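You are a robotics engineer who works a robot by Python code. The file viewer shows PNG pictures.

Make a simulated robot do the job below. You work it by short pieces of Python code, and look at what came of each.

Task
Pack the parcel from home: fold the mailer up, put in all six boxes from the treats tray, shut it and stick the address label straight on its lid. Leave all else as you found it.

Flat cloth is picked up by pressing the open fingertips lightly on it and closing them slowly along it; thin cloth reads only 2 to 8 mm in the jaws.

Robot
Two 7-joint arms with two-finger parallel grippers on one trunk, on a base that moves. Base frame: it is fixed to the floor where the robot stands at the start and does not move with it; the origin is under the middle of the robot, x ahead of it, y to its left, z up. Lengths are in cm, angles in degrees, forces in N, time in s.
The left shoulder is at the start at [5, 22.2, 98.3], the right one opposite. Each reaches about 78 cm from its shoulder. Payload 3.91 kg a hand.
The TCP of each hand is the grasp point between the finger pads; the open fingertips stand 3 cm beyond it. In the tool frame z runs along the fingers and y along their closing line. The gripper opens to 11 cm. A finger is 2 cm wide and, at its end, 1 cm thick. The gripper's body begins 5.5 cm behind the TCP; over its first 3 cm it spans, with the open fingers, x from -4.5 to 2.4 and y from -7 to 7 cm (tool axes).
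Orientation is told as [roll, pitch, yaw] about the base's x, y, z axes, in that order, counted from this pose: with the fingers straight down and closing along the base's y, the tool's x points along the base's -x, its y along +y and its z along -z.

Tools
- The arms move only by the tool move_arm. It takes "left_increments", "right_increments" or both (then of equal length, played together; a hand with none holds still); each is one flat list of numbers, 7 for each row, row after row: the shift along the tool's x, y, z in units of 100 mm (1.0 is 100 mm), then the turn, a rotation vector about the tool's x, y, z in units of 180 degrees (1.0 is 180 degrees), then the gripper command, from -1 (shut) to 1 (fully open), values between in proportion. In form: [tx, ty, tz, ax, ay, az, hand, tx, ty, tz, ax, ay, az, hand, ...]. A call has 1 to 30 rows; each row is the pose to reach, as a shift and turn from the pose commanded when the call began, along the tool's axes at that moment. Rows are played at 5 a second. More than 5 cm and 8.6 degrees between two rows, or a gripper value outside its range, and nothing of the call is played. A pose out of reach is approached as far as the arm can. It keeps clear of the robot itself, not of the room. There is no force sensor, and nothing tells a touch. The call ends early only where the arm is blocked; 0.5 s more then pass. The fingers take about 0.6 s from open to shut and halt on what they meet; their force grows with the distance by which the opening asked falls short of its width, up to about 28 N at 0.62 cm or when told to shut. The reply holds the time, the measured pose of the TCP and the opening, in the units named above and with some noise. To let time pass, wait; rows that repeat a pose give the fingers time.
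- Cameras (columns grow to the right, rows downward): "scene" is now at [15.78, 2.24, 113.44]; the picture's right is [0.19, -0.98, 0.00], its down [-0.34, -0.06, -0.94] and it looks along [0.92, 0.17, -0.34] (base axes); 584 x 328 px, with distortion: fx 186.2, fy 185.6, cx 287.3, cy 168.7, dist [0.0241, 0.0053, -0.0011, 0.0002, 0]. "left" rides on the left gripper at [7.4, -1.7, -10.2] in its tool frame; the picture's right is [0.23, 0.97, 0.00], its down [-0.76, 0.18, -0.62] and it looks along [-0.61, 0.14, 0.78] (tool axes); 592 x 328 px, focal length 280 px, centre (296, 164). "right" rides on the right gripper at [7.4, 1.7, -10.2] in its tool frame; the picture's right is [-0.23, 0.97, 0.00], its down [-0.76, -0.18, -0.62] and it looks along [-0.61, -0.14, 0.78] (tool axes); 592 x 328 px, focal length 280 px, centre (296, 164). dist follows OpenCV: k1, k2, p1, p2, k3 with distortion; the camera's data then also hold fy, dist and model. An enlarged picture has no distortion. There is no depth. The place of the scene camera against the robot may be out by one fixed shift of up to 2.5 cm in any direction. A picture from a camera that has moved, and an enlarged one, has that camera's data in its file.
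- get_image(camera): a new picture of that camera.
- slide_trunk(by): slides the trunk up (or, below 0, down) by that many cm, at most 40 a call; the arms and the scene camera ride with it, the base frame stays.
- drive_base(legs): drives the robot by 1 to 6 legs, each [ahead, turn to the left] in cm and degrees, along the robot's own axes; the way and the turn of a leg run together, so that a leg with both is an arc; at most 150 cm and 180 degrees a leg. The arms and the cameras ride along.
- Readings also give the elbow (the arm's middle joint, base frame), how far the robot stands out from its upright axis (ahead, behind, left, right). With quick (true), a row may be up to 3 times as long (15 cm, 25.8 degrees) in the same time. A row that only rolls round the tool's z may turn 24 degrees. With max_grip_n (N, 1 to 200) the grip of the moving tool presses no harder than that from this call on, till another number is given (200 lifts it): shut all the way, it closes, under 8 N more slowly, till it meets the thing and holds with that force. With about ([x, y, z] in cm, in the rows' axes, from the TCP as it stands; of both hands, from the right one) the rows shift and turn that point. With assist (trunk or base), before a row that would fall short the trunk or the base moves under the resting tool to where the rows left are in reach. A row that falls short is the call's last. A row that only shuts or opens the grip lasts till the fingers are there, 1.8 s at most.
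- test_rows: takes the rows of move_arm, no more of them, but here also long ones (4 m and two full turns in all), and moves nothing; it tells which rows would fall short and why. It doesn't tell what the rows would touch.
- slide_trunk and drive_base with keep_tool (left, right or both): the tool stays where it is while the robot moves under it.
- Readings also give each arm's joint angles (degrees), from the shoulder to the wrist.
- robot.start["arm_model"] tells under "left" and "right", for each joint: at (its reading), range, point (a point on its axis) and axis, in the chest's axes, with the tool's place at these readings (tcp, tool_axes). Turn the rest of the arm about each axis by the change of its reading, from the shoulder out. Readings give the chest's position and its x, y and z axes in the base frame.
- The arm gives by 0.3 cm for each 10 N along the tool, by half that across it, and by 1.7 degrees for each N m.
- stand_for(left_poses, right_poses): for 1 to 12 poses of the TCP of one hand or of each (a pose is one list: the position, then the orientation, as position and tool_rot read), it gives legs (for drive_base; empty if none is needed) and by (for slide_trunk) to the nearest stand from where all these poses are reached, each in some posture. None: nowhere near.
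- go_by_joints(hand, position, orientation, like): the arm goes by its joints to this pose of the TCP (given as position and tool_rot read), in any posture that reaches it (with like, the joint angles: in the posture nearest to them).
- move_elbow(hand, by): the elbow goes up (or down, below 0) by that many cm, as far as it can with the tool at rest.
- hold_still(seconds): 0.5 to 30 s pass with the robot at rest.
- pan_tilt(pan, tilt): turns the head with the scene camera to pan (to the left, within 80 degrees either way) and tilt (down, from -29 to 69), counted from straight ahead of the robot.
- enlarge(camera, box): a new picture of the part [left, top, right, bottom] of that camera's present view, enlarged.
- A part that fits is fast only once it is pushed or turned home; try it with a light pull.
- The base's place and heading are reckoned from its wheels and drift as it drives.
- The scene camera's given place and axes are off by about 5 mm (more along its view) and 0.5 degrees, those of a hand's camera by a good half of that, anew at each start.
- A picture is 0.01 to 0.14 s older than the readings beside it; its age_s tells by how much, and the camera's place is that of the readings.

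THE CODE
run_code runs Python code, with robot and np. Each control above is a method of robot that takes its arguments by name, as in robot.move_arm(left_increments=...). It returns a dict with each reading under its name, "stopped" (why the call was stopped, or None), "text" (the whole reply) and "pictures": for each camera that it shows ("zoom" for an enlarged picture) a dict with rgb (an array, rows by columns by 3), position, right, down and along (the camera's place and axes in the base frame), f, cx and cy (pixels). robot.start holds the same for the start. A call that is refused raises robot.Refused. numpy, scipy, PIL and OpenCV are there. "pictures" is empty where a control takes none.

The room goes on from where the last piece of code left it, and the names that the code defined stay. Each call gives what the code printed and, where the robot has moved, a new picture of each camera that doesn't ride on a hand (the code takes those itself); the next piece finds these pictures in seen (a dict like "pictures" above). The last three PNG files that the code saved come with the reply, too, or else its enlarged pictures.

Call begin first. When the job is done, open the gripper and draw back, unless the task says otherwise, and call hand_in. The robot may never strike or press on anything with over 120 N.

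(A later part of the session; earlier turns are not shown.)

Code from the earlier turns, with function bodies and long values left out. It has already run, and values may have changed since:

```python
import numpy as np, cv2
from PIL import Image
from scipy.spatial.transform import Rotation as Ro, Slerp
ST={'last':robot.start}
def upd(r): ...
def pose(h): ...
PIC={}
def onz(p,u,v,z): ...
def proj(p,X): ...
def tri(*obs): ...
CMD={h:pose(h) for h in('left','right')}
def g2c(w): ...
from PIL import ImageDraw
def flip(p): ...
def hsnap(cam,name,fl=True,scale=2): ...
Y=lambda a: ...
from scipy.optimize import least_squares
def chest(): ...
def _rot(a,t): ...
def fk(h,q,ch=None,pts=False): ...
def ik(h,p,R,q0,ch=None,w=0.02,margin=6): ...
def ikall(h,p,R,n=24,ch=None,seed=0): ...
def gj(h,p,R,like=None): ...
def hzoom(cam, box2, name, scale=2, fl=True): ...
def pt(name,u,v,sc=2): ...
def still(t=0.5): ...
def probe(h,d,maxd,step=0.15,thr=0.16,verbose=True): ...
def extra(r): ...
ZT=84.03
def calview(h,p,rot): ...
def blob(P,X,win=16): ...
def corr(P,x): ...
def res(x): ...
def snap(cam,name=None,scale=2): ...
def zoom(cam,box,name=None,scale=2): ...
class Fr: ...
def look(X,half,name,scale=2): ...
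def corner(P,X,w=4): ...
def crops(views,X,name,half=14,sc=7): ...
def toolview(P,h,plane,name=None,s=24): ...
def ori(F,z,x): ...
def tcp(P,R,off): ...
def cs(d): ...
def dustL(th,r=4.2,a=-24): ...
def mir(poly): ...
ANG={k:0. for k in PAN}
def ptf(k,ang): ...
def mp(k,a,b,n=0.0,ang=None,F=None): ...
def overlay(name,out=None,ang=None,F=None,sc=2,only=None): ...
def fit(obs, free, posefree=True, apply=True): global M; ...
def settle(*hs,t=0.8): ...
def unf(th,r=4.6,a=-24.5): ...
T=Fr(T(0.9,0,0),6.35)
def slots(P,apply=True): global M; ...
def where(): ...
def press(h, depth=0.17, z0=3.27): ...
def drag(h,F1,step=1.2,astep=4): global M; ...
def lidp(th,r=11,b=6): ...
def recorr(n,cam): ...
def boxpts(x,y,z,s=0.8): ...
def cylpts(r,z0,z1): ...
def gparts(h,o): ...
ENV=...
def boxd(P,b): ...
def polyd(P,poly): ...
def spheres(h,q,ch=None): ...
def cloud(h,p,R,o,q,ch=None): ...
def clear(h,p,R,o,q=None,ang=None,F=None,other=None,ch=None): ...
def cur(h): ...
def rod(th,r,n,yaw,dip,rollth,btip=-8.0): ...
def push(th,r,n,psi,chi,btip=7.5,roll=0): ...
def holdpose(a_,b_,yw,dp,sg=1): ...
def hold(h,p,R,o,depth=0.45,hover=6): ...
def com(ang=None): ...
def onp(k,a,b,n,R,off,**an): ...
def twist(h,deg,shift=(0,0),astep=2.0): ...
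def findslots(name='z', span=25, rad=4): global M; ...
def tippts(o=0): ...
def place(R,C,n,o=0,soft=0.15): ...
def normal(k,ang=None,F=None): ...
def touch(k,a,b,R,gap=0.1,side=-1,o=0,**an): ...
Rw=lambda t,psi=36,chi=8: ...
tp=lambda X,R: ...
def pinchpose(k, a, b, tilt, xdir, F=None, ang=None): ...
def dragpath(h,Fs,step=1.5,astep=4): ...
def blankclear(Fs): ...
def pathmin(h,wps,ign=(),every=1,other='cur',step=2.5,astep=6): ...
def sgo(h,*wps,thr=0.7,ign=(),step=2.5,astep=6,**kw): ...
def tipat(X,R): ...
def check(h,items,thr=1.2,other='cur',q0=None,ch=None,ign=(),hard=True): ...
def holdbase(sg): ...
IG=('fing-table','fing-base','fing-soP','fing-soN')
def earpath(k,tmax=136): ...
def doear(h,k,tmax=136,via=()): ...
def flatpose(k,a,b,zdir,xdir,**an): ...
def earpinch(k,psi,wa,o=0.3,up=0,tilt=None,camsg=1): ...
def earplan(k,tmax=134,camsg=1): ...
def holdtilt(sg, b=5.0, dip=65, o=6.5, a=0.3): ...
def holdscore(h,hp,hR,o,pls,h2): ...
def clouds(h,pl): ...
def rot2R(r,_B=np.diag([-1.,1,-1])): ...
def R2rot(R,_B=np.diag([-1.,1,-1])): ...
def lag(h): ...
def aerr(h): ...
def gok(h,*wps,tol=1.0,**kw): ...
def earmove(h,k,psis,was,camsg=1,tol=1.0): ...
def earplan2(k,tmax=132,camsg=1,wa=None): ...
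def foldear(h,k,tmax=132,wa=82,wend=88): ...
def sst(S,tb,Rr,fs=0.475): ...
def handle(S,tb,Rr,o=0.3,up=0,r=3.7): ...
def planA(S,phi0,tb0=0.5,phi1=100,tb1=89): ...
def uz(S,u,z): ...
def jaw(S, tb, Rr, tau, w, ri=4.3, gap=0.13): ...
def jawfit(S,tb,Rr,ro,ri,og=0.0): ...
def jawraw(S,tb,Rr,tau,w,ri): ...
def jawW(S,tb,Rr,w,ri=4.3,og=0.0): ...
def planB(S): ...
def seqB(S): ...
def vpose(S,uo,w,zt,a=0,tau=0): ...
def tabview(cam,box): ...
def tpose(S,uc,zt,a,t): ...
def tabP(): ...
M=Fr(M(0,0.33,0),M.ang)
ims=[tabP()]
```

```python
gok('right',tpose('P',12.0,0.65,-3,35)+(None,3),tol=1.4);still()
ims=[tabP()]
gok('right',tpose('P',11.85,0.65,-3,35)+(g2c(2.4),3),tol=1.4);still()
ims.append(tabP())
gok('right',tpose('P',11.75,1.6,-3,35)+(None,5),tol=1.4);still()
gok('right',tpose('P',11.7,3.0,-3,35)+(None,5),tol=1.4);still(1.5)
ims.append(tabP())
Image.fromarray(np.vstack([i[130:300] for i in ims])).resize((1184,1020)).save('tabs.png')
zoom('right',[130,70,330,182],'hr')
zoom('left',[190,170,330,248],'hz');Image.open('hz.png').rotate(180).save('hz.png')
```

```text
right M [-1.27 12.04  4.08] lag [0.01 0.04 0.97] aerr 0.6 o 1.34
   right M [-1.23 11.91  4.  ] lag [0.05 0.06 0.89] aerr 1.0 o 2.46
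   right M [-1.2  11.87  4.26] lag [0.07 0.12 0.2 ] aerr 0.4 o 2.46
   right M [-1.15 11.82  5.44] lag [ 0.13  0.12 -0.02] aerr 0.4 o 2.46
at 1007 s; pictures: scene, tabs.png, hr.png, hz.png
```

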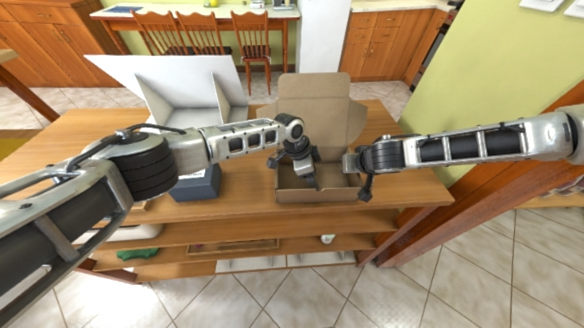

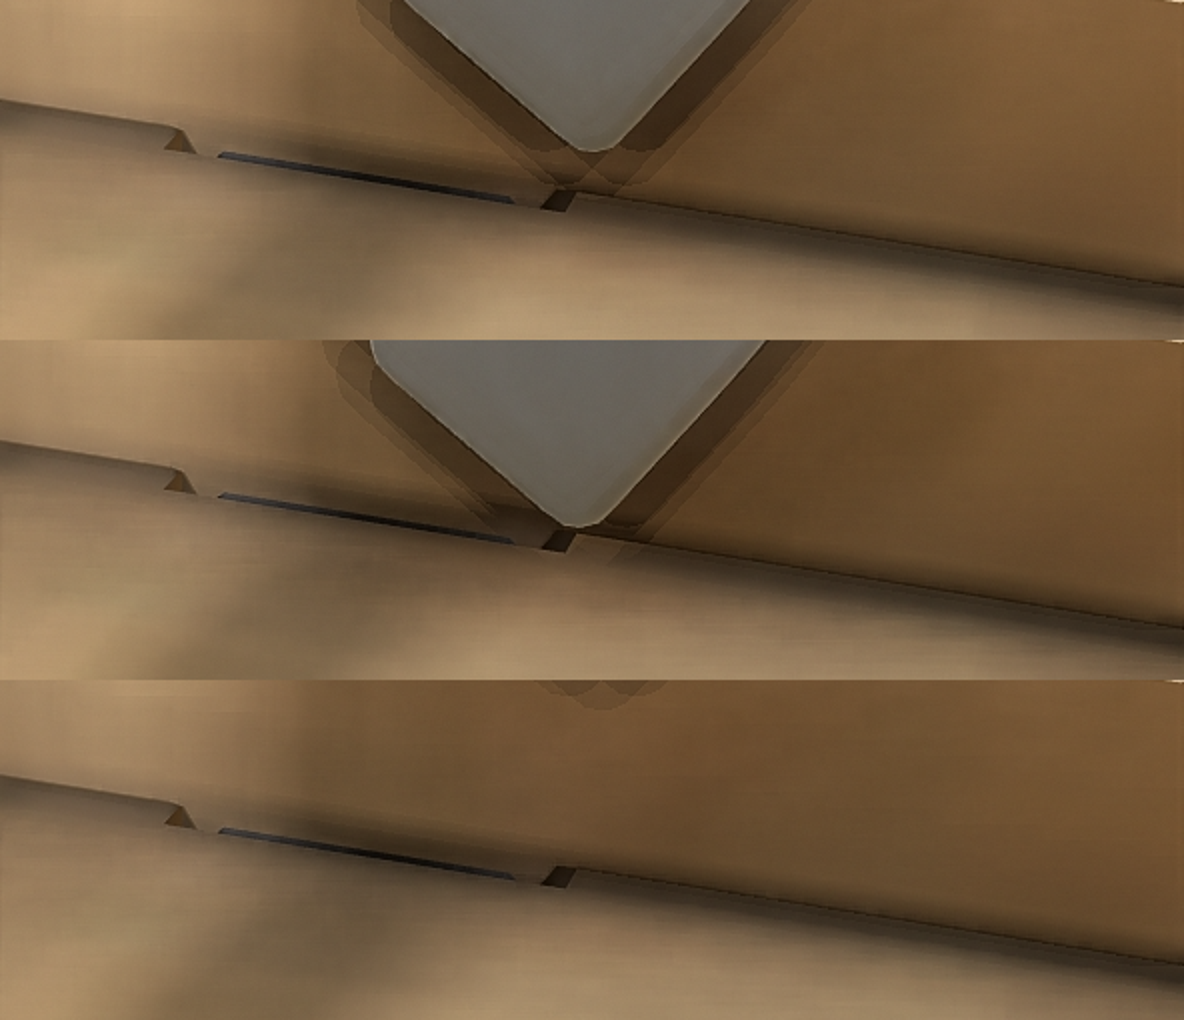

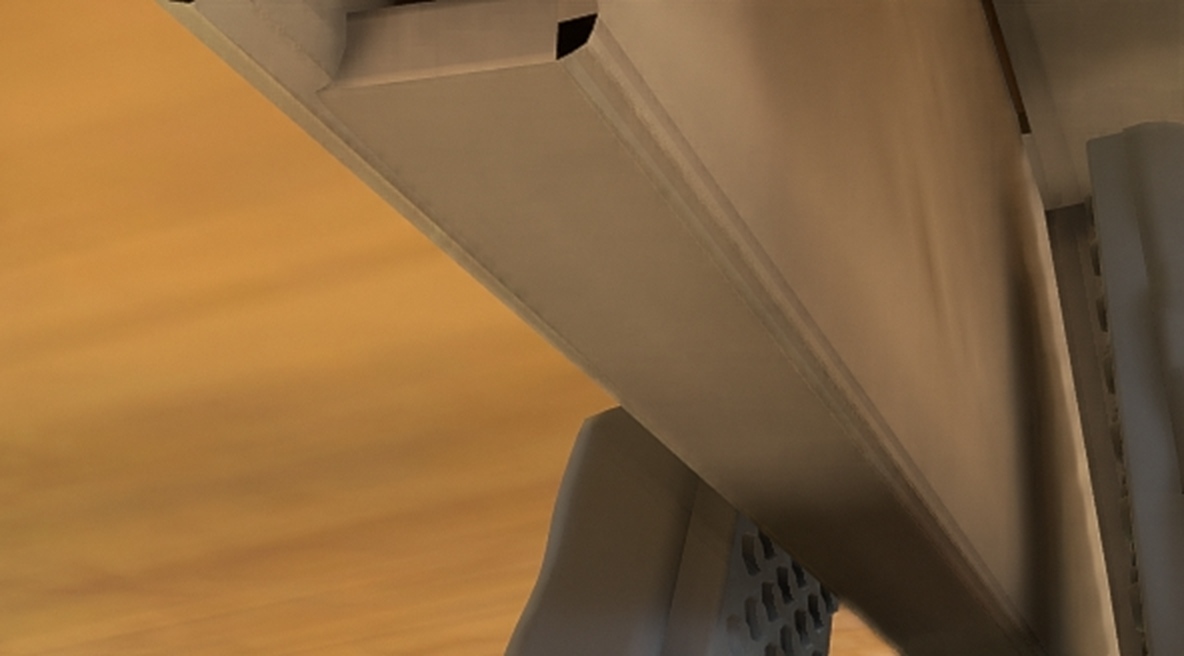

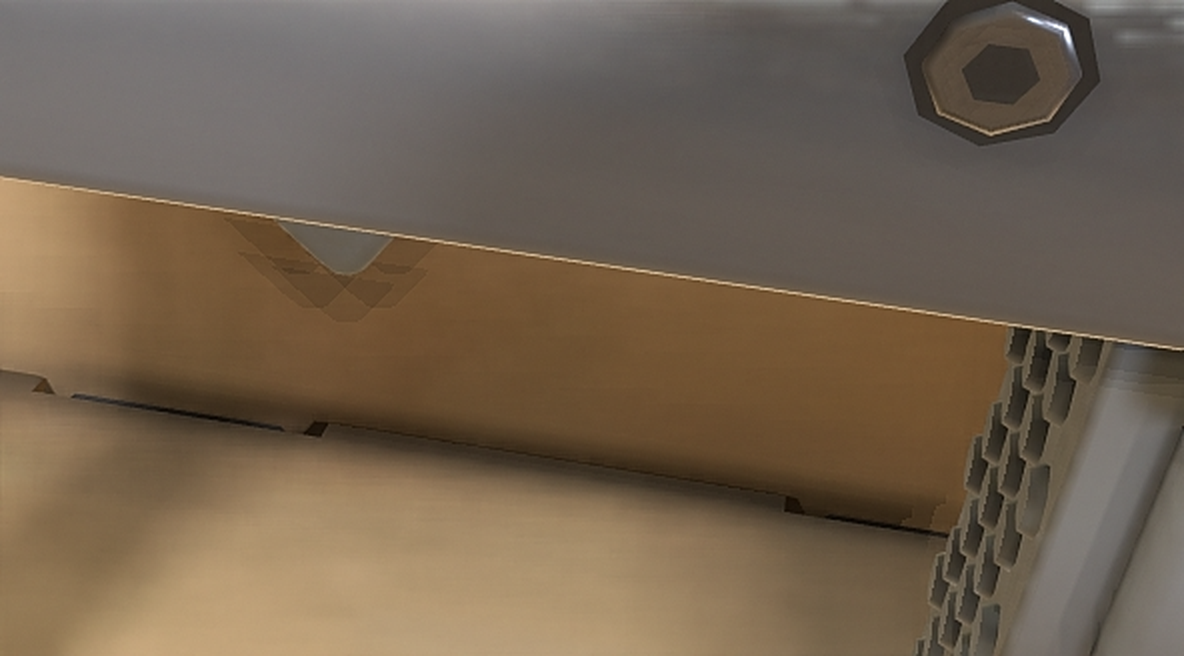

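```python
ANG.update(sst('P',90,180,0.475))
p,Rr_=CMD['right']
gok('right',(p+np.array([0,0,7]),Rr_),step=2)
sgo('right',(M(4,20,21),ori(M,[0,0,-1],[1,0,0])))
p,Rl_=CMD['left']
gok('left',(p+np.array([0,0,3]),Rl_),step=1.5)
sgo('left',(p+np.array([0,0,12])+M.R@np.array([1,0,0]),Rl_),(T(2,32,26),Y(T.ang),g2c(8)))
settle('left','right')
look(M(0,0,6),24,'z1');overlay('z1')
look(T(16,60,2),26,'z2')
print(where() if callable(where) else '')
```

```text
right M [-1.13 11.74 12.52] lag [0.14 0.04 0.06] aerr 0.4 o 2.46
  path right 6 {} ik 0.0 [ 111   62 -113  103   99  -83   42]
r [69.14, -41.72, 105.01] [0.4, -0.1, 4.3] o=2.46 t=1010.2 err [[0.04, -0.21, -0.02]]
   left M [-0.6  -0.45  5.7 ] lag [-0.1   0.27 -0.15] aerr 0.2 o 6.51
  path left 20 {} ik 0.0 [102  50 -91 111 100 -95  61]
l [60.35, 8.11, 109.79] [-0.1, 0.1, 6.3] o=8.02 t=1016.1 err [[0.11, -0.0, -0.24]]
left tcp T [ 2.07 31.97 25.76] elbow T [-13.51  56.17  42.68] [101.7, 49.4, -91.6, 111.0, 99.7, -93.9, 60.9]
right tcp T [  5.38 -18.5   20.9 ] elbow T [-18.02 -34.8   44.24] [115.4, 61.0, -119.8, 103.0, 100.4, -80.1, 40.8]
None
at 1017 s; pictures: scene, z1.png, z1_o.png, z2.png
```

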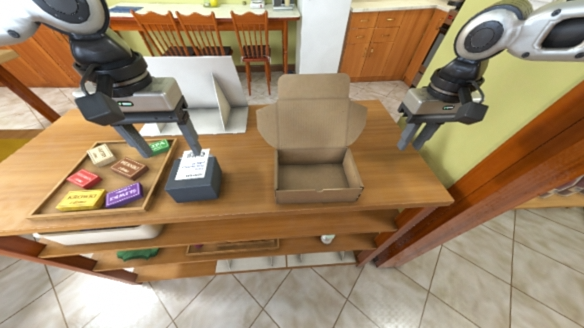

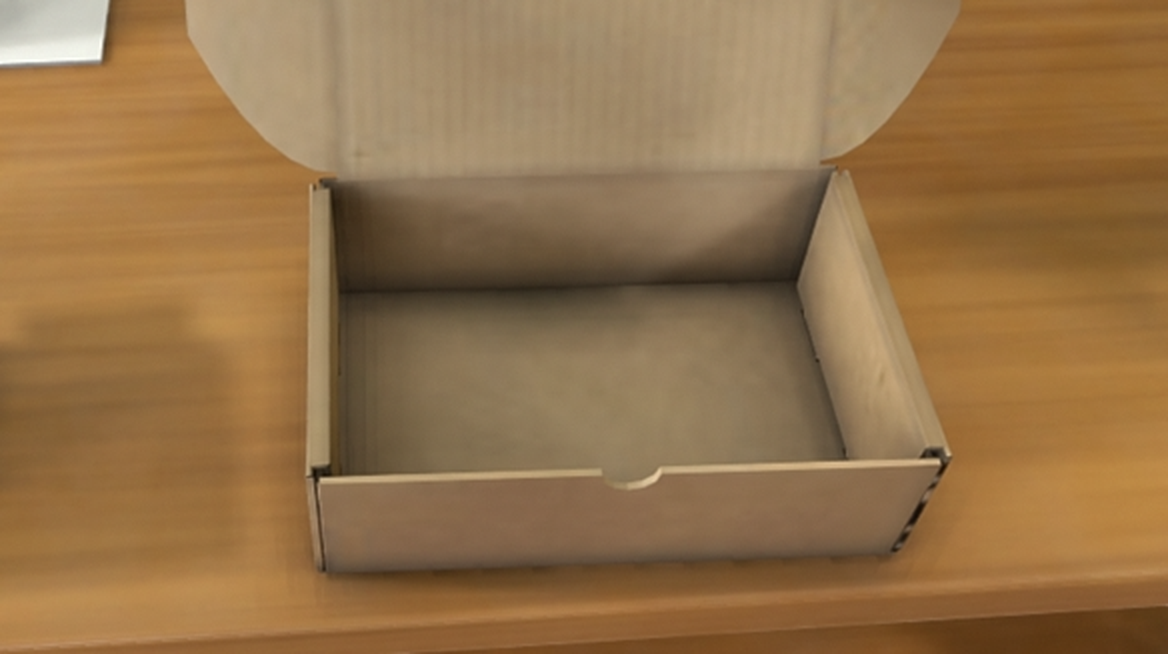

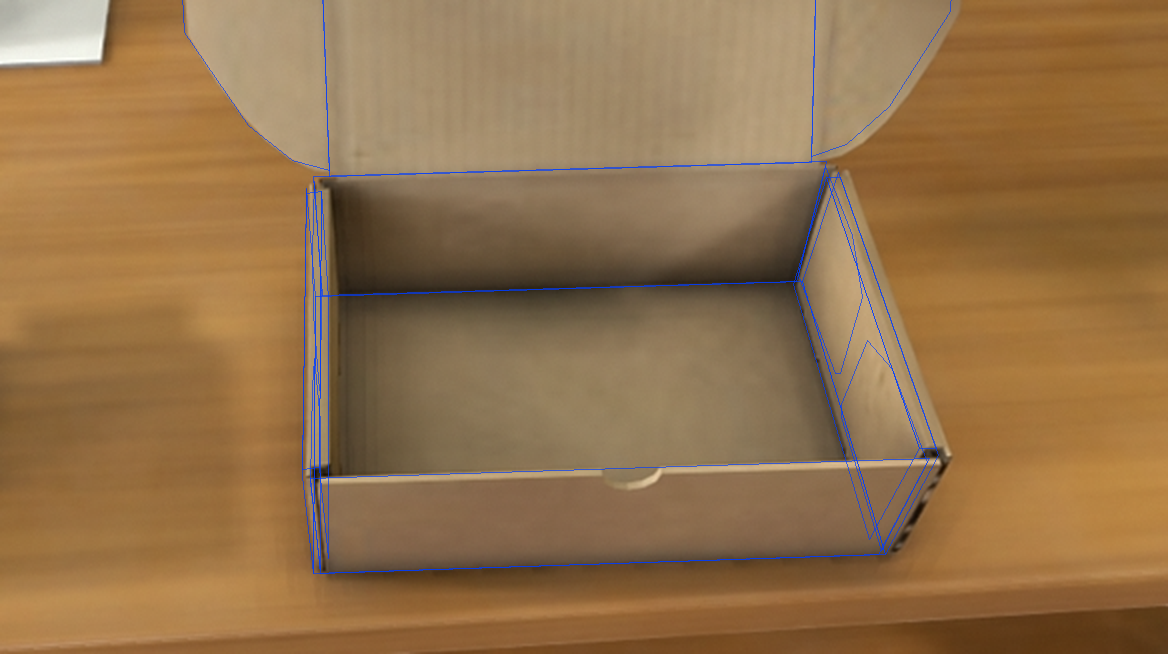

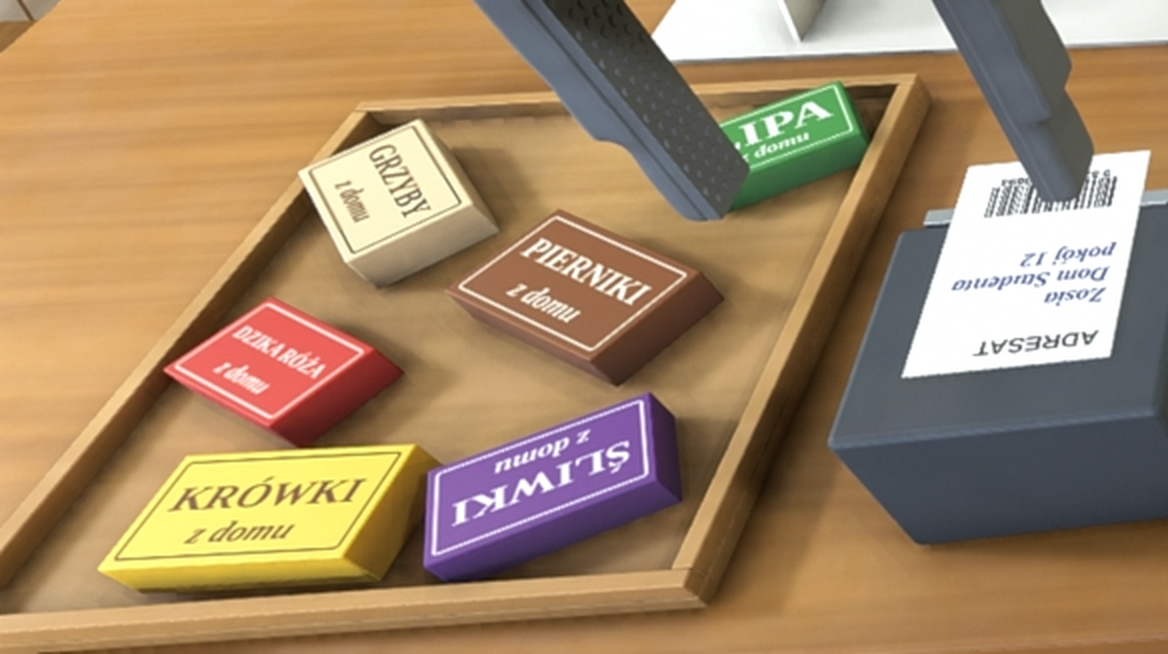

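```python
r=ST['last'];print({k:v for k,v in r.items() if k not in('pictures','text')})
M=Fr(M(0,0.15,0),M.ang)
def pitchR(yaw,pit): return rot2R([0,pit,yaw])
for pit in (15,):
    Rm=ori(T,[-np.sin(np.radians(pit)),0,-np.cos(np.radians(pit))],[-1,0,0])
    sgo('left',(T(11,56,20),Rm,g2c(11)))
settle('left')
P=hsnap('left','t1',fl=True)
print(T.inv(P['position']))
look(T(16,60,2),26,'z2')
```

```text
{'stopped': None, 'clock': 1016.9, 'left_position': [60.32, 8.09, 109.79], 'left_tool_rot': [-0.1, 0.0, 6.2], 'left_opening': 8.02, 'left_joint angles': [101.7, 49.4, -91.6, 111.0, 99.7, -93.9, 60.9], 'left_elbow': [42.16, 30.42, 126.71], 'right_position': [69.19, -41.7, 104.93], 'right_tool_rot': [0.3, 0.0, 4.2], 'right_opening': 2.46, 'right_joint angles': [115.4, 61.0, -119.8, 103.0, 100.4, -80.1, 40.8], 'right_elbow': [47.73, -60.49, 128.27], 'trunk travel left (down, up)': [-46.3, 1.9], 'robot x, y, heading': [22.44, -16.03, 7.1], 'stands out': [48.2, 29.3, 49.6, 54.4], 'chest position': [22.19, -15.97, 122.46], 'chest axes': [[0.9925, 0.1224, 0.0], [-0.1224, 0.9925, 0.0], [0.0, 0.0, 1.0]], 'head pan, tilt': [-5.1, 50.1]}
  path left 11 {} ik 0.0 [  94   49  -98   54   96 -102    4]
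l [66.64, 33.12, 104.03] [-0.4, 15.0, 6.3] o=10.99 t=1019.5 err [[0.11, 0.16, 0.0]]
[ 6.55 54.19 31.77]
at 1020 s; pictures: scene, t1.png, z2.png
```

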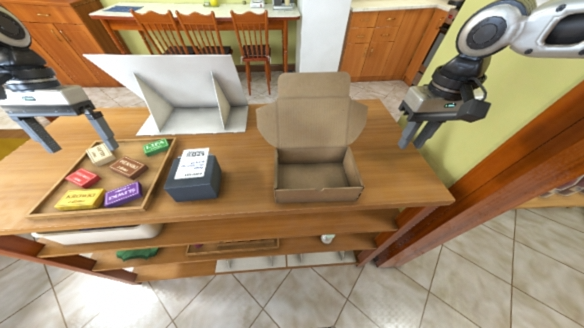

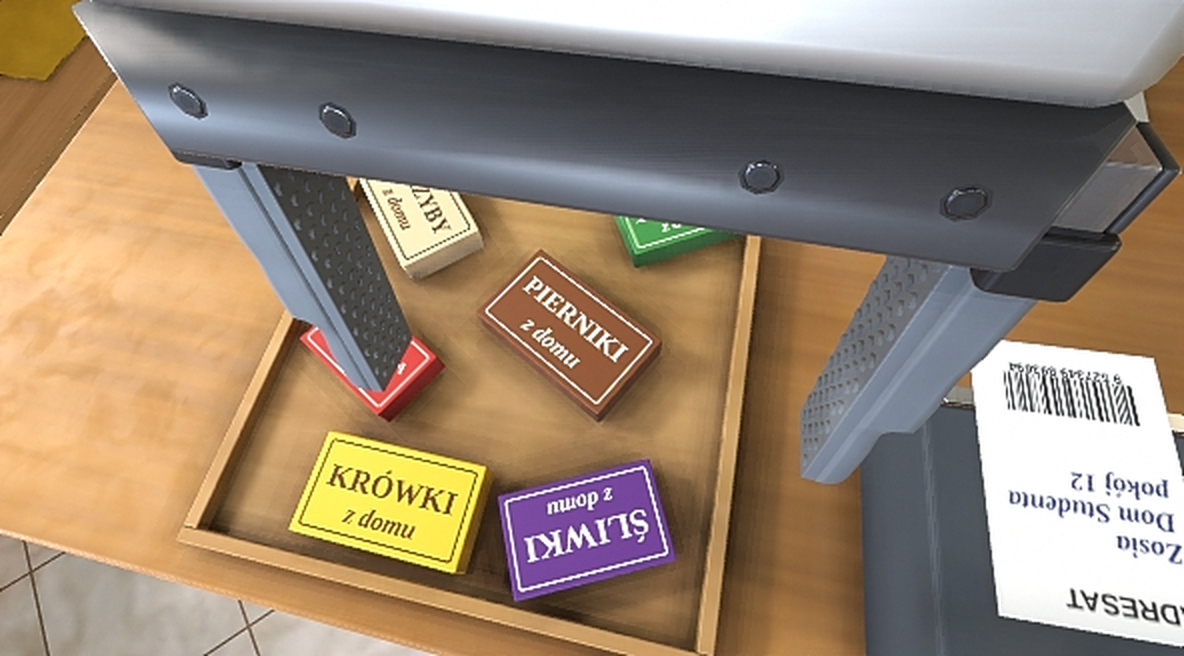

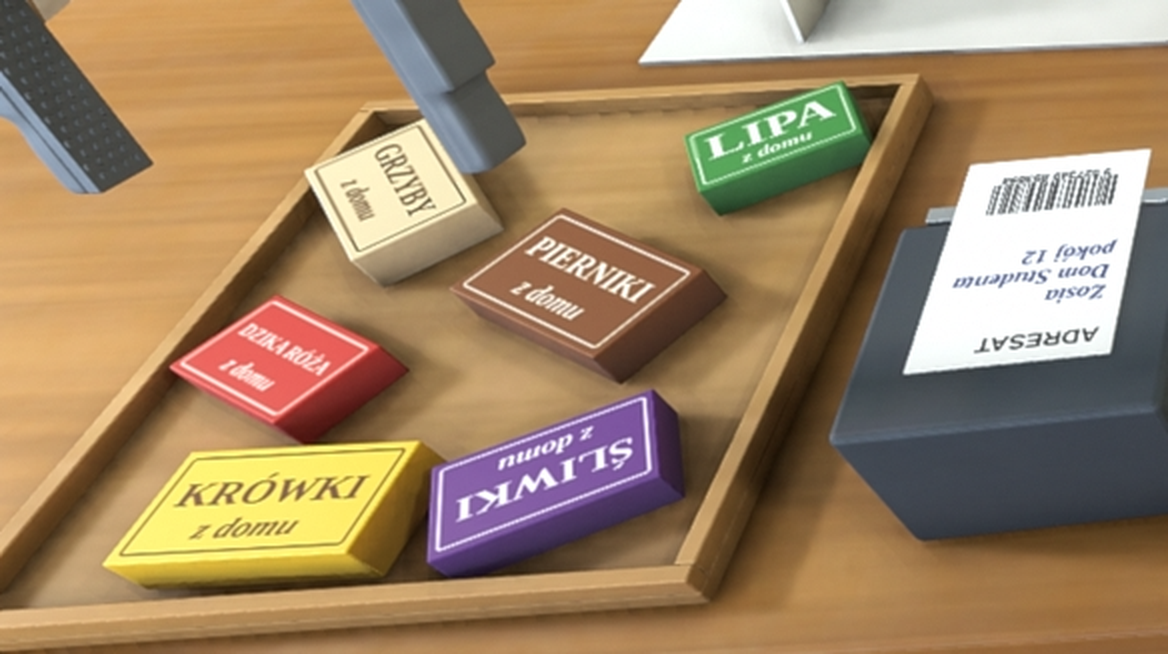

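```python
sgo('left',(T(13,61,21),ori(T,[0.1,0.05,-1],[-1,0,0])))
settle('left')
P=hsnap('left','t2',fl=True)
print(T.inv(P['position']))
look(T(16,60,2),26,'z3')
```

```text
path left 4 {} ik 0.0 [ 95  61 -95  65  89 -85   3]
l [67.77, 37.9, 105.08] [3.1, -5.9, 6.2] o=10.99 t=1021.5 err [[-0.2, -0.25, 0.05]]
[ 4.43 58.32 30.28]
at 1022 s; pictures: scene, t2.png, z3.png
```

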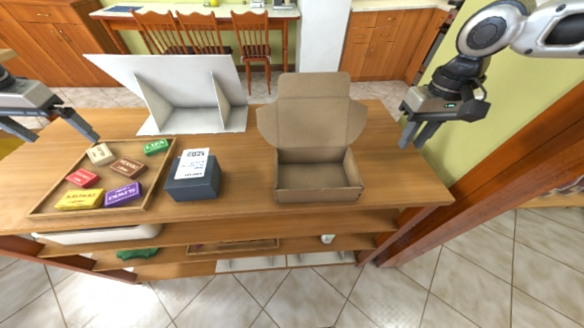

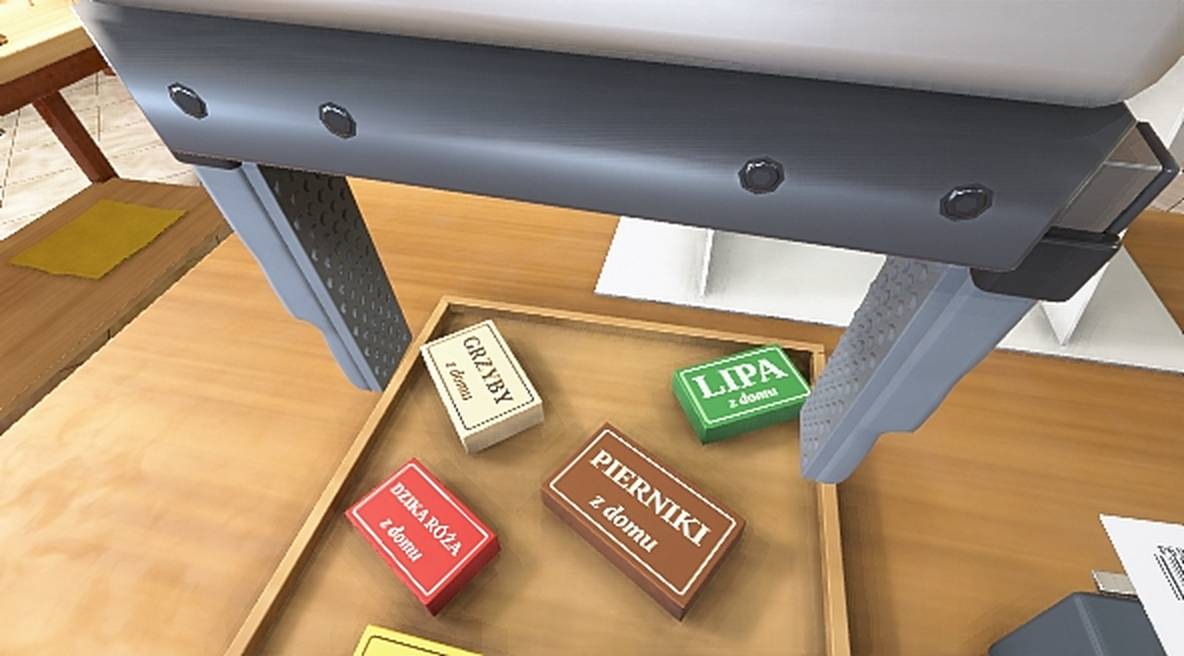

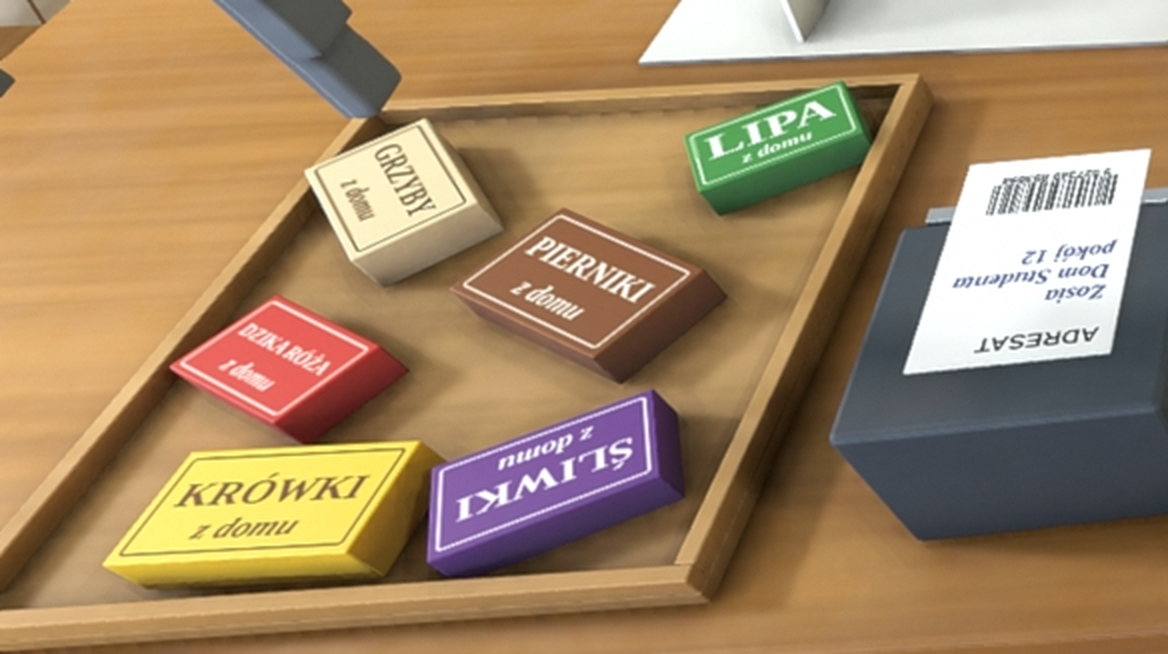

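```python
CN={'TL':(-1,1),'TR':(1,1),'BR':(1,-1),'BL':(-1,-1)}
BO={'KROWKI':{'t1':dict(TL=(329,432),TR=(488,466),BR=(456,573),BL=(289,530)),'z3':dict(TL=(189,452),TR=(420,441),BR=(348,555),BL=(104,565),bBR=(382,578),bTR=(444,462),bBL=(142,587))},
'SLIWKI':{'t1':dict(TL=(498,496),TR=(650,460),BR=(676,560),BL=(515,600)),'z3':dict(TL=(429,466),TR=(653,390),BR=(657,476),BL=(427,561),bBR=(685,495),bTR=(681,414),bBL=(450,577))},
'PIERNIKI':{'t1':dict(TL=(541,250),TR=(662,342),BR=(600,410),BL=(478,311)),'t2':dict(TL=(608,423),TR=(746,522),BR=(685,601),BL=(542,488),bBR=(682,619)),'z3':dict(TL=(563,208),TR=(705,268),BR=(591,360),BL=(450,291),bBR=(621,382),bTR=(727,294))},
'DZIKA':{'t2':dict(TL=(413,458),TR=(497,535),BR=(425,598),BL=(345,513),bBR=(435,615),bTR=(501,549)),'z3':dict(TL=(278,294),TR=(378,345),BR=(270,424),BL=(169,367),bBR=(306,443),bTR=(409,370))},
'GRZYBY':{'t2':dict(TL=(492,319),TR=(542,402),BR=(463,437),BL=(420,347),bTR=(543,422),bBR=(472,453)),'z3':dict(TL=(426,118),TR=(470,203),BR=(347,262),BL=(304,170),bTR=(503,229),bBR=(385,286))},
'LIPA':{'t2':dict(TL=(673,371),TR=(776,344),BR=(812,392),BL=(701,423),bBL=(703,445)),'z3':dict(TL=(685,135),TR=(842,82),BR=(859,129),BL=(698,190),bBL=(718,214))}}
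def corner(x,k,z0):
    sx,sy=CN[k[-2:]];c,s=cs(x[2]);dx,dy=sx*x[3]/2,sy*x[4]/2
    return T(x[0]+c*dx-s*dy,x[1]+s*dx+c*dy,z0+(0 if k[0]=='b' else x[5]))
BX={}
for nm,ob in BO.items():
    def f(x):
        o=[]
        for pn,d in ob.items():
            for k,(u,v) in d.items():
                P,uu,vv=pt(pn,u,v);X=corner(x,k,x[6]);o+=list((proj(P,X)[0]-[uu,vv])*((X-P['position'])@P['along'])/P['f'])
        return np.array(o)
    best=min((least_squares(f,[15,60,a0,7,5,3,0.5]) for a0 in (-90,-135,-45)),key=lambda s:s.cost)
    BX[nm]=best.x;print(nm,best.x.round(2),'rms',np.sqrt(np.mean(best.fun**2)).round(3))
for nm,(a,b) in dict(nearR=(('t1',699,652),('z3',692,567)),farL=(('t2',444,298),('z3',366,101)),farR=(('t2',824,345),('z3',919,75))).items():
    X,e=tri(pt(*a),pt(*b));print(nm,T.inv(X).round(2),e)
print(T.inv(onz(*pt('t1',180,540),ZT+2.0)))
```

```text
KROWKI [  7.17  66.89 -90.16   8.98   5.16   1.54   1.24] rms 0.216
SLIWKI [  8.    56.75 -65.38   8.04   4.82   1.63   1.05] rms 0.165
PIERNIKI [  18.25   59.91 -118.42    9.17    5.4     1.93    1.17] rms 0.157
DZIKA [  14.69   70.9  -118.12    6.87    4.37    1.79    1.31] rms 0.188
GRZYBY [  24.43   71.22 -138.22    8.09    4.95    1.99    1.6 ] rms 0.138
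LIPA [ 27.67  55.15 -59.76   7.31   4.34   1.81   0.97] rms 0.097
nearR [ 3.98 50.22  1.12] [0.05, 0.05]
farL [31.32 76.61  2.93] [0.03, 0.03]
farR [32.6  49.83  2.01] [0.08, 0.08]
[ 3.12 77.03  2.  ]
at 1022 s; pictures: none, as the robot has not moved
```

```python
names_=list(BO)
def rotcam(P,rv,dt=(0,0,0)):
    Q=dict(P);Rm=Ro.from_rotvec(rv).as_matrix()
    for k in('right','down','along'):Q[k]=Rm@np.array(P[k])
    Q['position']=np.array(P['position'])+dt;return Q
def f(x):
    z0=x[0];cams={'z3':rotcam(PIC['z3'],x[1:4]*0.01,x[4:7]),'t1':PIC['t1'],'t2':PIC['t2']};o=[]
    for i,nm in enumerate(names_):
        b=x[7+6*i:13+6*i]
        for pn,d in BO[nm].items():
            for k,(u,v) in d.items():
                _,uu,vv=pt(pn,u,v);P=cams[pn];X=corner(b,k,z0);o+=list((proj(P,X)[0]-[uu,vv])*((X-P['position'])@P['along'])/P['f'])
    return np.r_[o,x[1:4]*0.03,x[4:7]*0.06,(z0-0.6)*0.1]
s=least_squares(f,np.r_[0.6,np.zeros(6),np.concatenate([BX[n][:6] for n in names_])])
print(s.x[:7].round(2),np.sqrt(np.mean(s.fun**2)).round(3))
for i,nm in enumerate(names_): BX[nm]=np.r_[s.x[7+6*i:13+6*i],s.x[0]];print(nm,BX[nm].round(2))
```

```text
[ 1.23 -0.23 -0.38  0.21  0.86  0.85 -0.76] 0.082
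KROWKI [  7.43  66.59 -89.91   8.84   5.06   1.67   1.23]
SLIWKI [  8.22  56.55 -65.03   7.91   4.74   1.62   1.23]
PIERNIKI [  18.39   59.86 -118.26    9.17    5.38    1.81    1.23]
DZIKA [  14.94   70.83 -118.08    6.91    4.35    1.68    1.23]
GRZYBY [  24.83   71.38 -138.13    8.15    4.95    2.      1.23]
LIPA [ 27.68  55.11 -59.53   7.22   4.35   1.65   1.23]
at 1022 s; pictures: none, as the robot has not moved
```

```python
sgo('left',(T(8,54,24),Y(T.ang)))
r=upd(robot.slide_trunk(by=-9,keep_tool='both'));print(r['stopped'],r['chest position']);settle('left','right')
sgo('left',(T(11,60,15),ori(T,[0.05,0.1,-1],[-0.35,-1,0])))
settle('left');P=hsnap('left','t3',fl=True);print(T.inv(P['position']))
sgo('left',(T(10,62,15),ori(T,[0.25,0.0,-1],[-0.7,1,0])))
settle('left');P=hsnap('left','t4',fl=True);print(T.inv(P['position']))
def drawbox(name,out=None,only=None):
    P=PIC[name];im=Image.fromarray(P['rgb']);im=im.resize((im.width*2,im.height*2),Image.LANCZOS);d=ImageDraw.Draw(im,'RGBA')
    for nm,b in BX.items():
        if only and nm not in only: continue
        for pre in('','b'):
            X=np.array([corner(b,pre+k,b[6]) for k in CN])
            if np.min((X-P['position'])@P['along'])<1: continue
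            u=(proj(P,X)+.5)*2-.5;d.line([tuple(x) for x in u]+[tuple(u[0])],fill=(0,60,255,200) if pre=='' else (0,255,255,120),width=1)
    im.save((out or name+'_o')+'.png')
drawbox('t3');Image.open('t3.png').save('t3.png');Image.open('t4.png').save('t4.png')
```

```text
path left 4 {} ik 0.0 [ 99  65 -93  84  93 -96  18]
l [63.81, 30.7, 108.21] [-0.2, 0.0, 6.4] o=10.99 t=1023.5 err [[0.04, 0.06, 0.18]]
None [22.22, -16.0, 113.39]
  path left 12 {} ik 0.0 [100  62 -97  71  88 -92  79]
l [66.31, 36.87, 99.0] [-0.8, -6.2, 77.1] o=10.99 t=1029.0 err [[0.22, -0.07, -0.03]]
[ 9.93 51.24 24.35]
  path left 22 {} ik 0.0 [102  73 -97  78  91 -81 -51]
l [64.88, 38.89, 98.87] [11.6, -7.9, -50.3] o=10.99 t=1034.6 err [[0.0, 0.07, -0.16]]
[ 1.73 67.23 23.36]
at 1035 s; pictures: scene, t3_o.png, t3.png, t4.png
```

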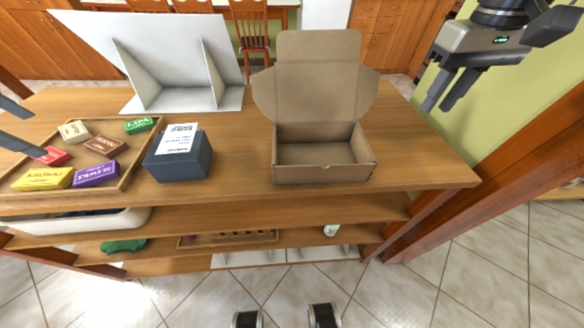

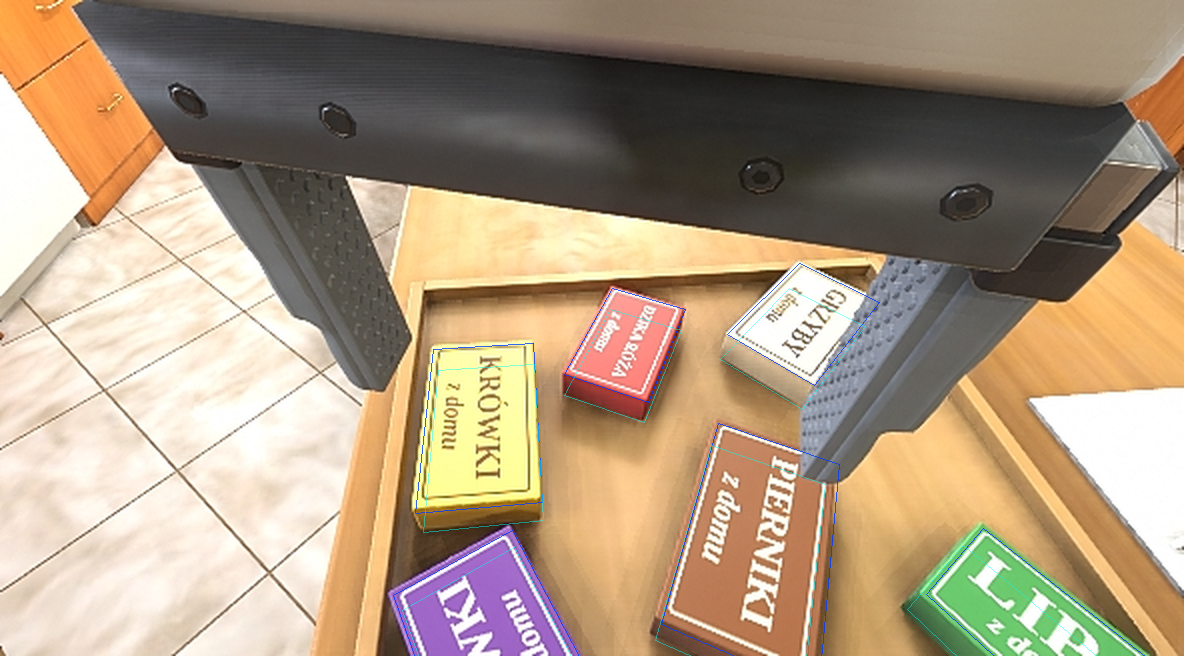

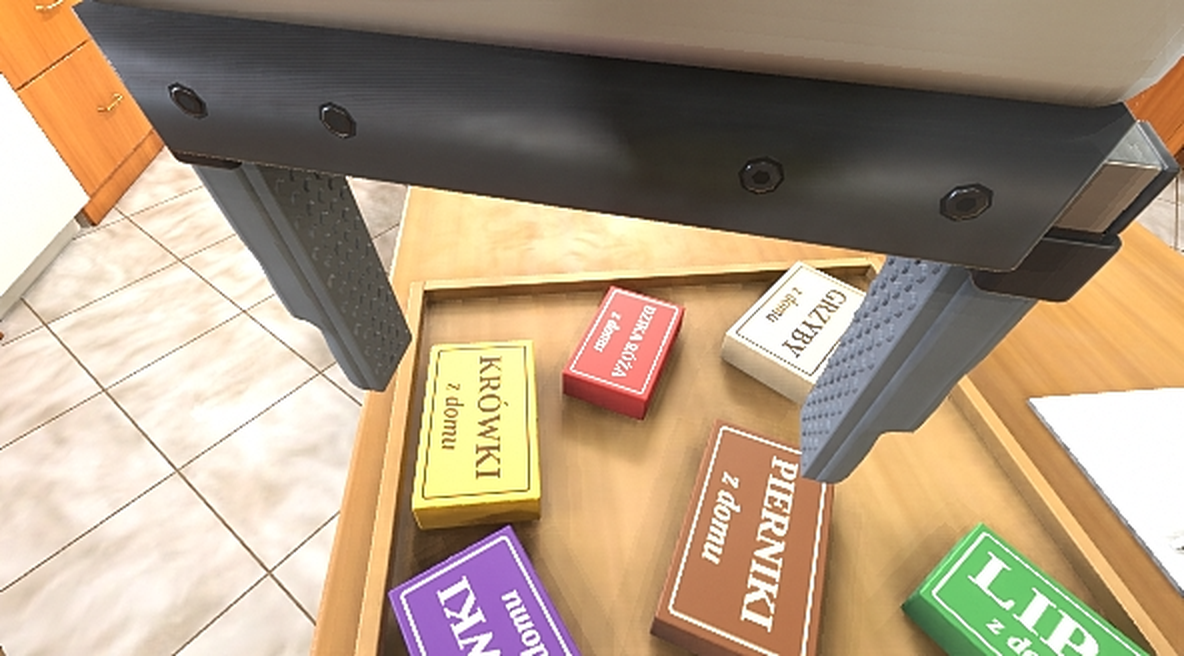

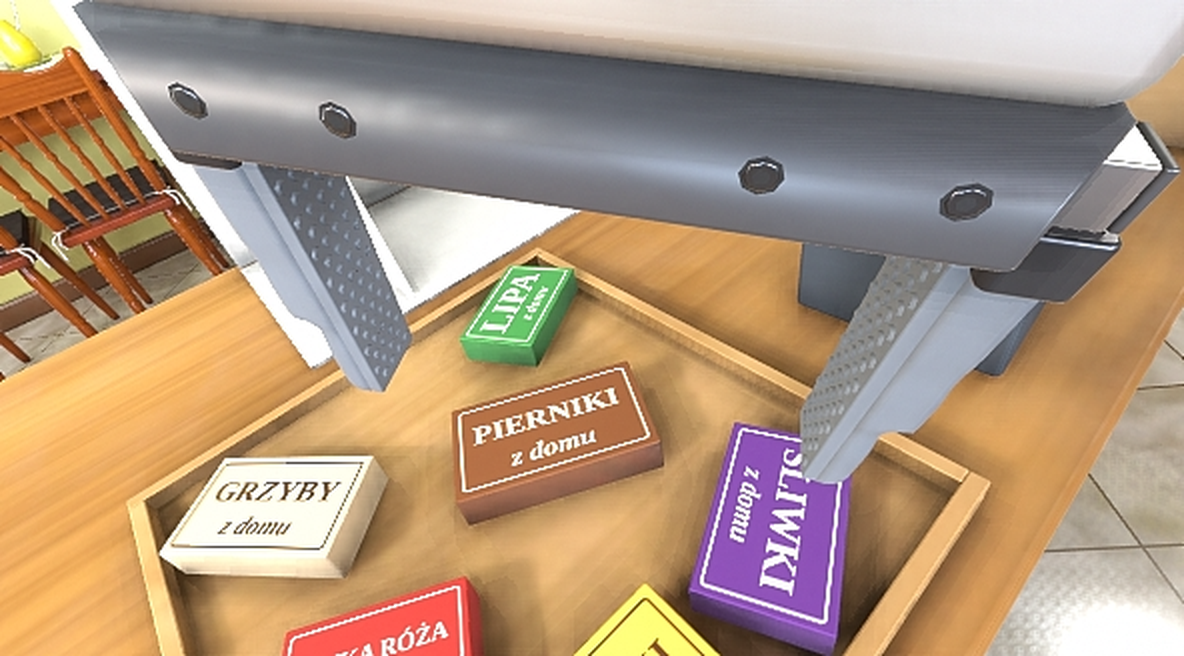

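```python
BO['KROWKI']['t3']=dict(TL=(533,340),TR=(541,497),BR=(412,508),BL=(431,342),bTR=(539,518),bBR=(420,529))
BO['SLIWKI']['t3']=dict(TL=(510,525),BL=(388,591))
BO['SLIWKI']['t4']=dict(TL=(689,589),TR=(735,423),BL=(838,635),bBL=(836,653),bTL=(693,610))
BO['PIERNIKI']['t3']=dict(TL=None) if False else dict(BL=(720,422),BR=(655,617))
BO['PIERNIKI']['t4']=dict(TL=(451,410),TR=(629,362),BR=(661,440),BL=(457,501),bBL=(466,524),bBR=(663,464))
BO['DZIKA']['t3']=dict(TL=(685,306),TR=(647,397),BR=(563,371),BL=(610,286),bTR=(643,419),bBR=(564,395))
BO['GRZYBY']['t4']=dict(TL=(224,457),TR=(376,456),BR=(329,558),BL=(160,555),bBR=(344,578),bTR=(389,479))
BO['GRZYBY']['t3']=dict(BL=(800,263),BR=(723,333),bBR=(723,358))
BO['LIPA']['t4']=dict(TL=(460,339),TR=(511,264),BR=(575,266),BL=(534,345),bBL=(534,366),bTL=(466,358))
BO['LIPA']['t3']=dict(TL=(981,523),BL=(919,586),bBL=(902,607))
def f(x):
    z0=x[0];cams={k:PIC[k] for k in('t1','t2','t3','t4')};cams['z3']=rotcam(PIC['z3'],x[1:4]*0.01,x[4:7]);o=[]
    for i,nm in enumerate(names_):
        b=x[7+6*i:13+6*i]
        for pn,d in BO[nm].items():
            for k,(u,v) in d.items():
                _,uu,vv=pt(pn,u,v);P=cams[pn];X=corner(b,k,z0);o+=list((proj(P,X)[0]-[uu,vv])*((X-P['position'])@P['along'])/P['f'])
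    return np.r_[o,x[1:4]*0.03,x[4:7]*0.06]
s=least_squares(f,np.r_[1,np.zeros(6),np.concatenate([BX[n][:6] for n in names_])])
print(s.x[:7].round(2),np.sqrt(np.mean(s.fun**2)).round(3))
for i,nm in enumerate(names_): BX[nm]=np.r_[s.x[7+6*i:13+6*i],s.x[0]];print(nm,BX[nm].round(2))
for nm,(a,b) in dict(nearR_in=(('t1',699,650),('t4',967,473)),farL_out=(('t2',444,298),('t4',128,499)),nearL_out=(('t1',179,540),('t3',411,282))).items():
    X,e=tri(pt(*a),pt(*b));print(nm,T.inv(X).round(2),e)
def grasp(nm,axis,tilt=0,flip=1,off=0,zc=0.35,b=None):
    # axis: 'L' jaws close along the length, 'W' across the width; tilt leans the hand toward the camera side
    b=BX[nm] if b is None else b;a=b[2]+(0 if axis=='L' else 90);c,s=cs(a);y=np.array([c,s,0]);x=np.array([-s,c,0])
    if x@np.array([-1,-0.5,0])<0: x=-x
    ct,st_=cs(tilt);Rm=ori(T,-x*st_+np.array([0,0,-ct]),x*flip)
    tip=np.array([b[0],b[1],b[6]+zc+abs(st_)*0.9])+x*off-x*st_*0.7
    return tcp(T(*tip),Rm,[0,0,3]),Rm
for nm in names_:
    for ax in 'LW':
        res_=[]
        for tl in (0,15,30):
            p_,R_=grasp(nm,ax,tl);q,e=ik('left',p_,R_,np.array([90,50,-90,60,90,-80,20.]),None,margin=4);res_.append((tl,round(e,1),int(q[3]),int(q[6])))
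        print(nm,ax,res_)
```

```text
[ 1.12 -0.02 -0.17 -0.21  0.52  0.78 -0.74] 0.13
KROWKI [  7.37  66.75 -90.31   8.87   5.09   1.74   1.12]
SLIWKI [  8.04  56.6  -64.39   7.95   4.81   1.65   1.12]
PIERNIKI [  18.34   59.94 -118.73    9.28    5.43    1.78    1.12]
DZIKA [  14.91   70.92 -118.08    6.87    4.35    1.79    1.12]
GRZYBY [  24.9    71.57 -138.26    8.37    5.01    1.85    1.12]
LIPA [ 27.57  55.1  -60.11   7.35   4.48   1.67   1.12]
nearR_in [ 3.94 50.29  2.36] [0.27, 0.27]
farL_out [32.55 77.5   1.69] [0.05, 0.05]
nearL_out [ 3.19 76.48  2.79] [0.0, 0.0]
KROWKI L [(0, np.float64(0.0), 60, -7), (15, np.float64(0.0), 76, -3), (30, np.float64(0.0), 87, -2)]
KROWKI W [(0, np.float64(0.0), 60, 82), (15, np.float64(0.0), 73, 96), (30, np.float64(0.0), 81, 107)]
SLIWKI L [(0, np.float64(0.0), 79, 38), (15, np.float64(0.0), 96, 49), (30, np.float64(0.0), 108, 63)]
SLIWKI W [(0, np.float64(0.0), 79, 128), (15, np.float64(0.0), 79, 135), (30, np.float64(0.0), 75, 139)]
PIERNIKI L [(0, np.float64(0.0), 22, -43), (15, np.float64(0.0), 47, -37), (30, np.float64(0.0), 58, -40)]
PIERNIKI W [(0, np.float64(0.0), 22, 46), (15, np.float64(0.0), 54, 69), (30, np.float64(0.0), 70, 85)]
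DZIKA L [(0, np.float64(1.7), 7, -60), (15, np.float64(0.2), 8, -67), (30, np.float64(0.0), 30, -65)]
DZIKA W [(0, np.float64(1.7), 7, 29), (15, np.float64(0.0), 41, 51), (30, np.float64(0.0), 63, 71)]
GRZYBY L [(0, np.float64(8.0), 7, -76), (15, np.float64(7.5), 7, -82), (30, np.float64(7.5), 7, -88)]
GRZYBY W [(0, np.float64(8.0), 7, 13), (15, np.float64(4.2), 7, 15), (30, np.float64(0.6), 7, 18)]
LIPA L [(0, np.float64(4.5), 7, 15), (15, np.float64(0.6), 7, 17), (30, np.float64(0.0), 49, 46)]
LIPA W [(0, np.float64(4.5), 7, -74), (15, np.float64(3.9), 7, -80), (30, np.float64(3.8), 7, -87)]
at 1035 s; pictures: none, as the robot has not moved
```

```python
ENV['tray']=((3,33),(49,77.7),(0,2.6))
IGT=IG+('fing-tray',)
def hoverbox(nm,ax,tilt,flip,off,extra=1.1,via=()):
    p_,R_=grasp(nm,ax,tilt,flip,off);w=BX[nm][3 if ax=='L' else 4]+extra
    sgo('left',*via,(p_+[0,0,9],R_,g2c(w)),(p_+[0,0,2.6],R_),ign=IGT,max_grip_n=200)
    settle('left');ST['g']=(nm,ax,p_,R_,w)
    hsnap('left','hl',fl=True);drawbox('hl');print('lag',T.R.T@(pose('left')[0]-p_-[0,0,2.6]))
hoverbox('SLIWKI','W',0,-1,1.2)
```

```text
path left 6 {} ik 0.0 [  95   65 -102   80   93  -83  -50]
l [64.26, 32.21, 91.12] [0.2, 0.5, -58.2] o=5.92 t=1037.5 err [[0.1, -0.01, 0.02]]
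lag [ 0.09 -0.02  0.02]
at 1038 s; pictures: scene, hl.png, hl_o.png
```

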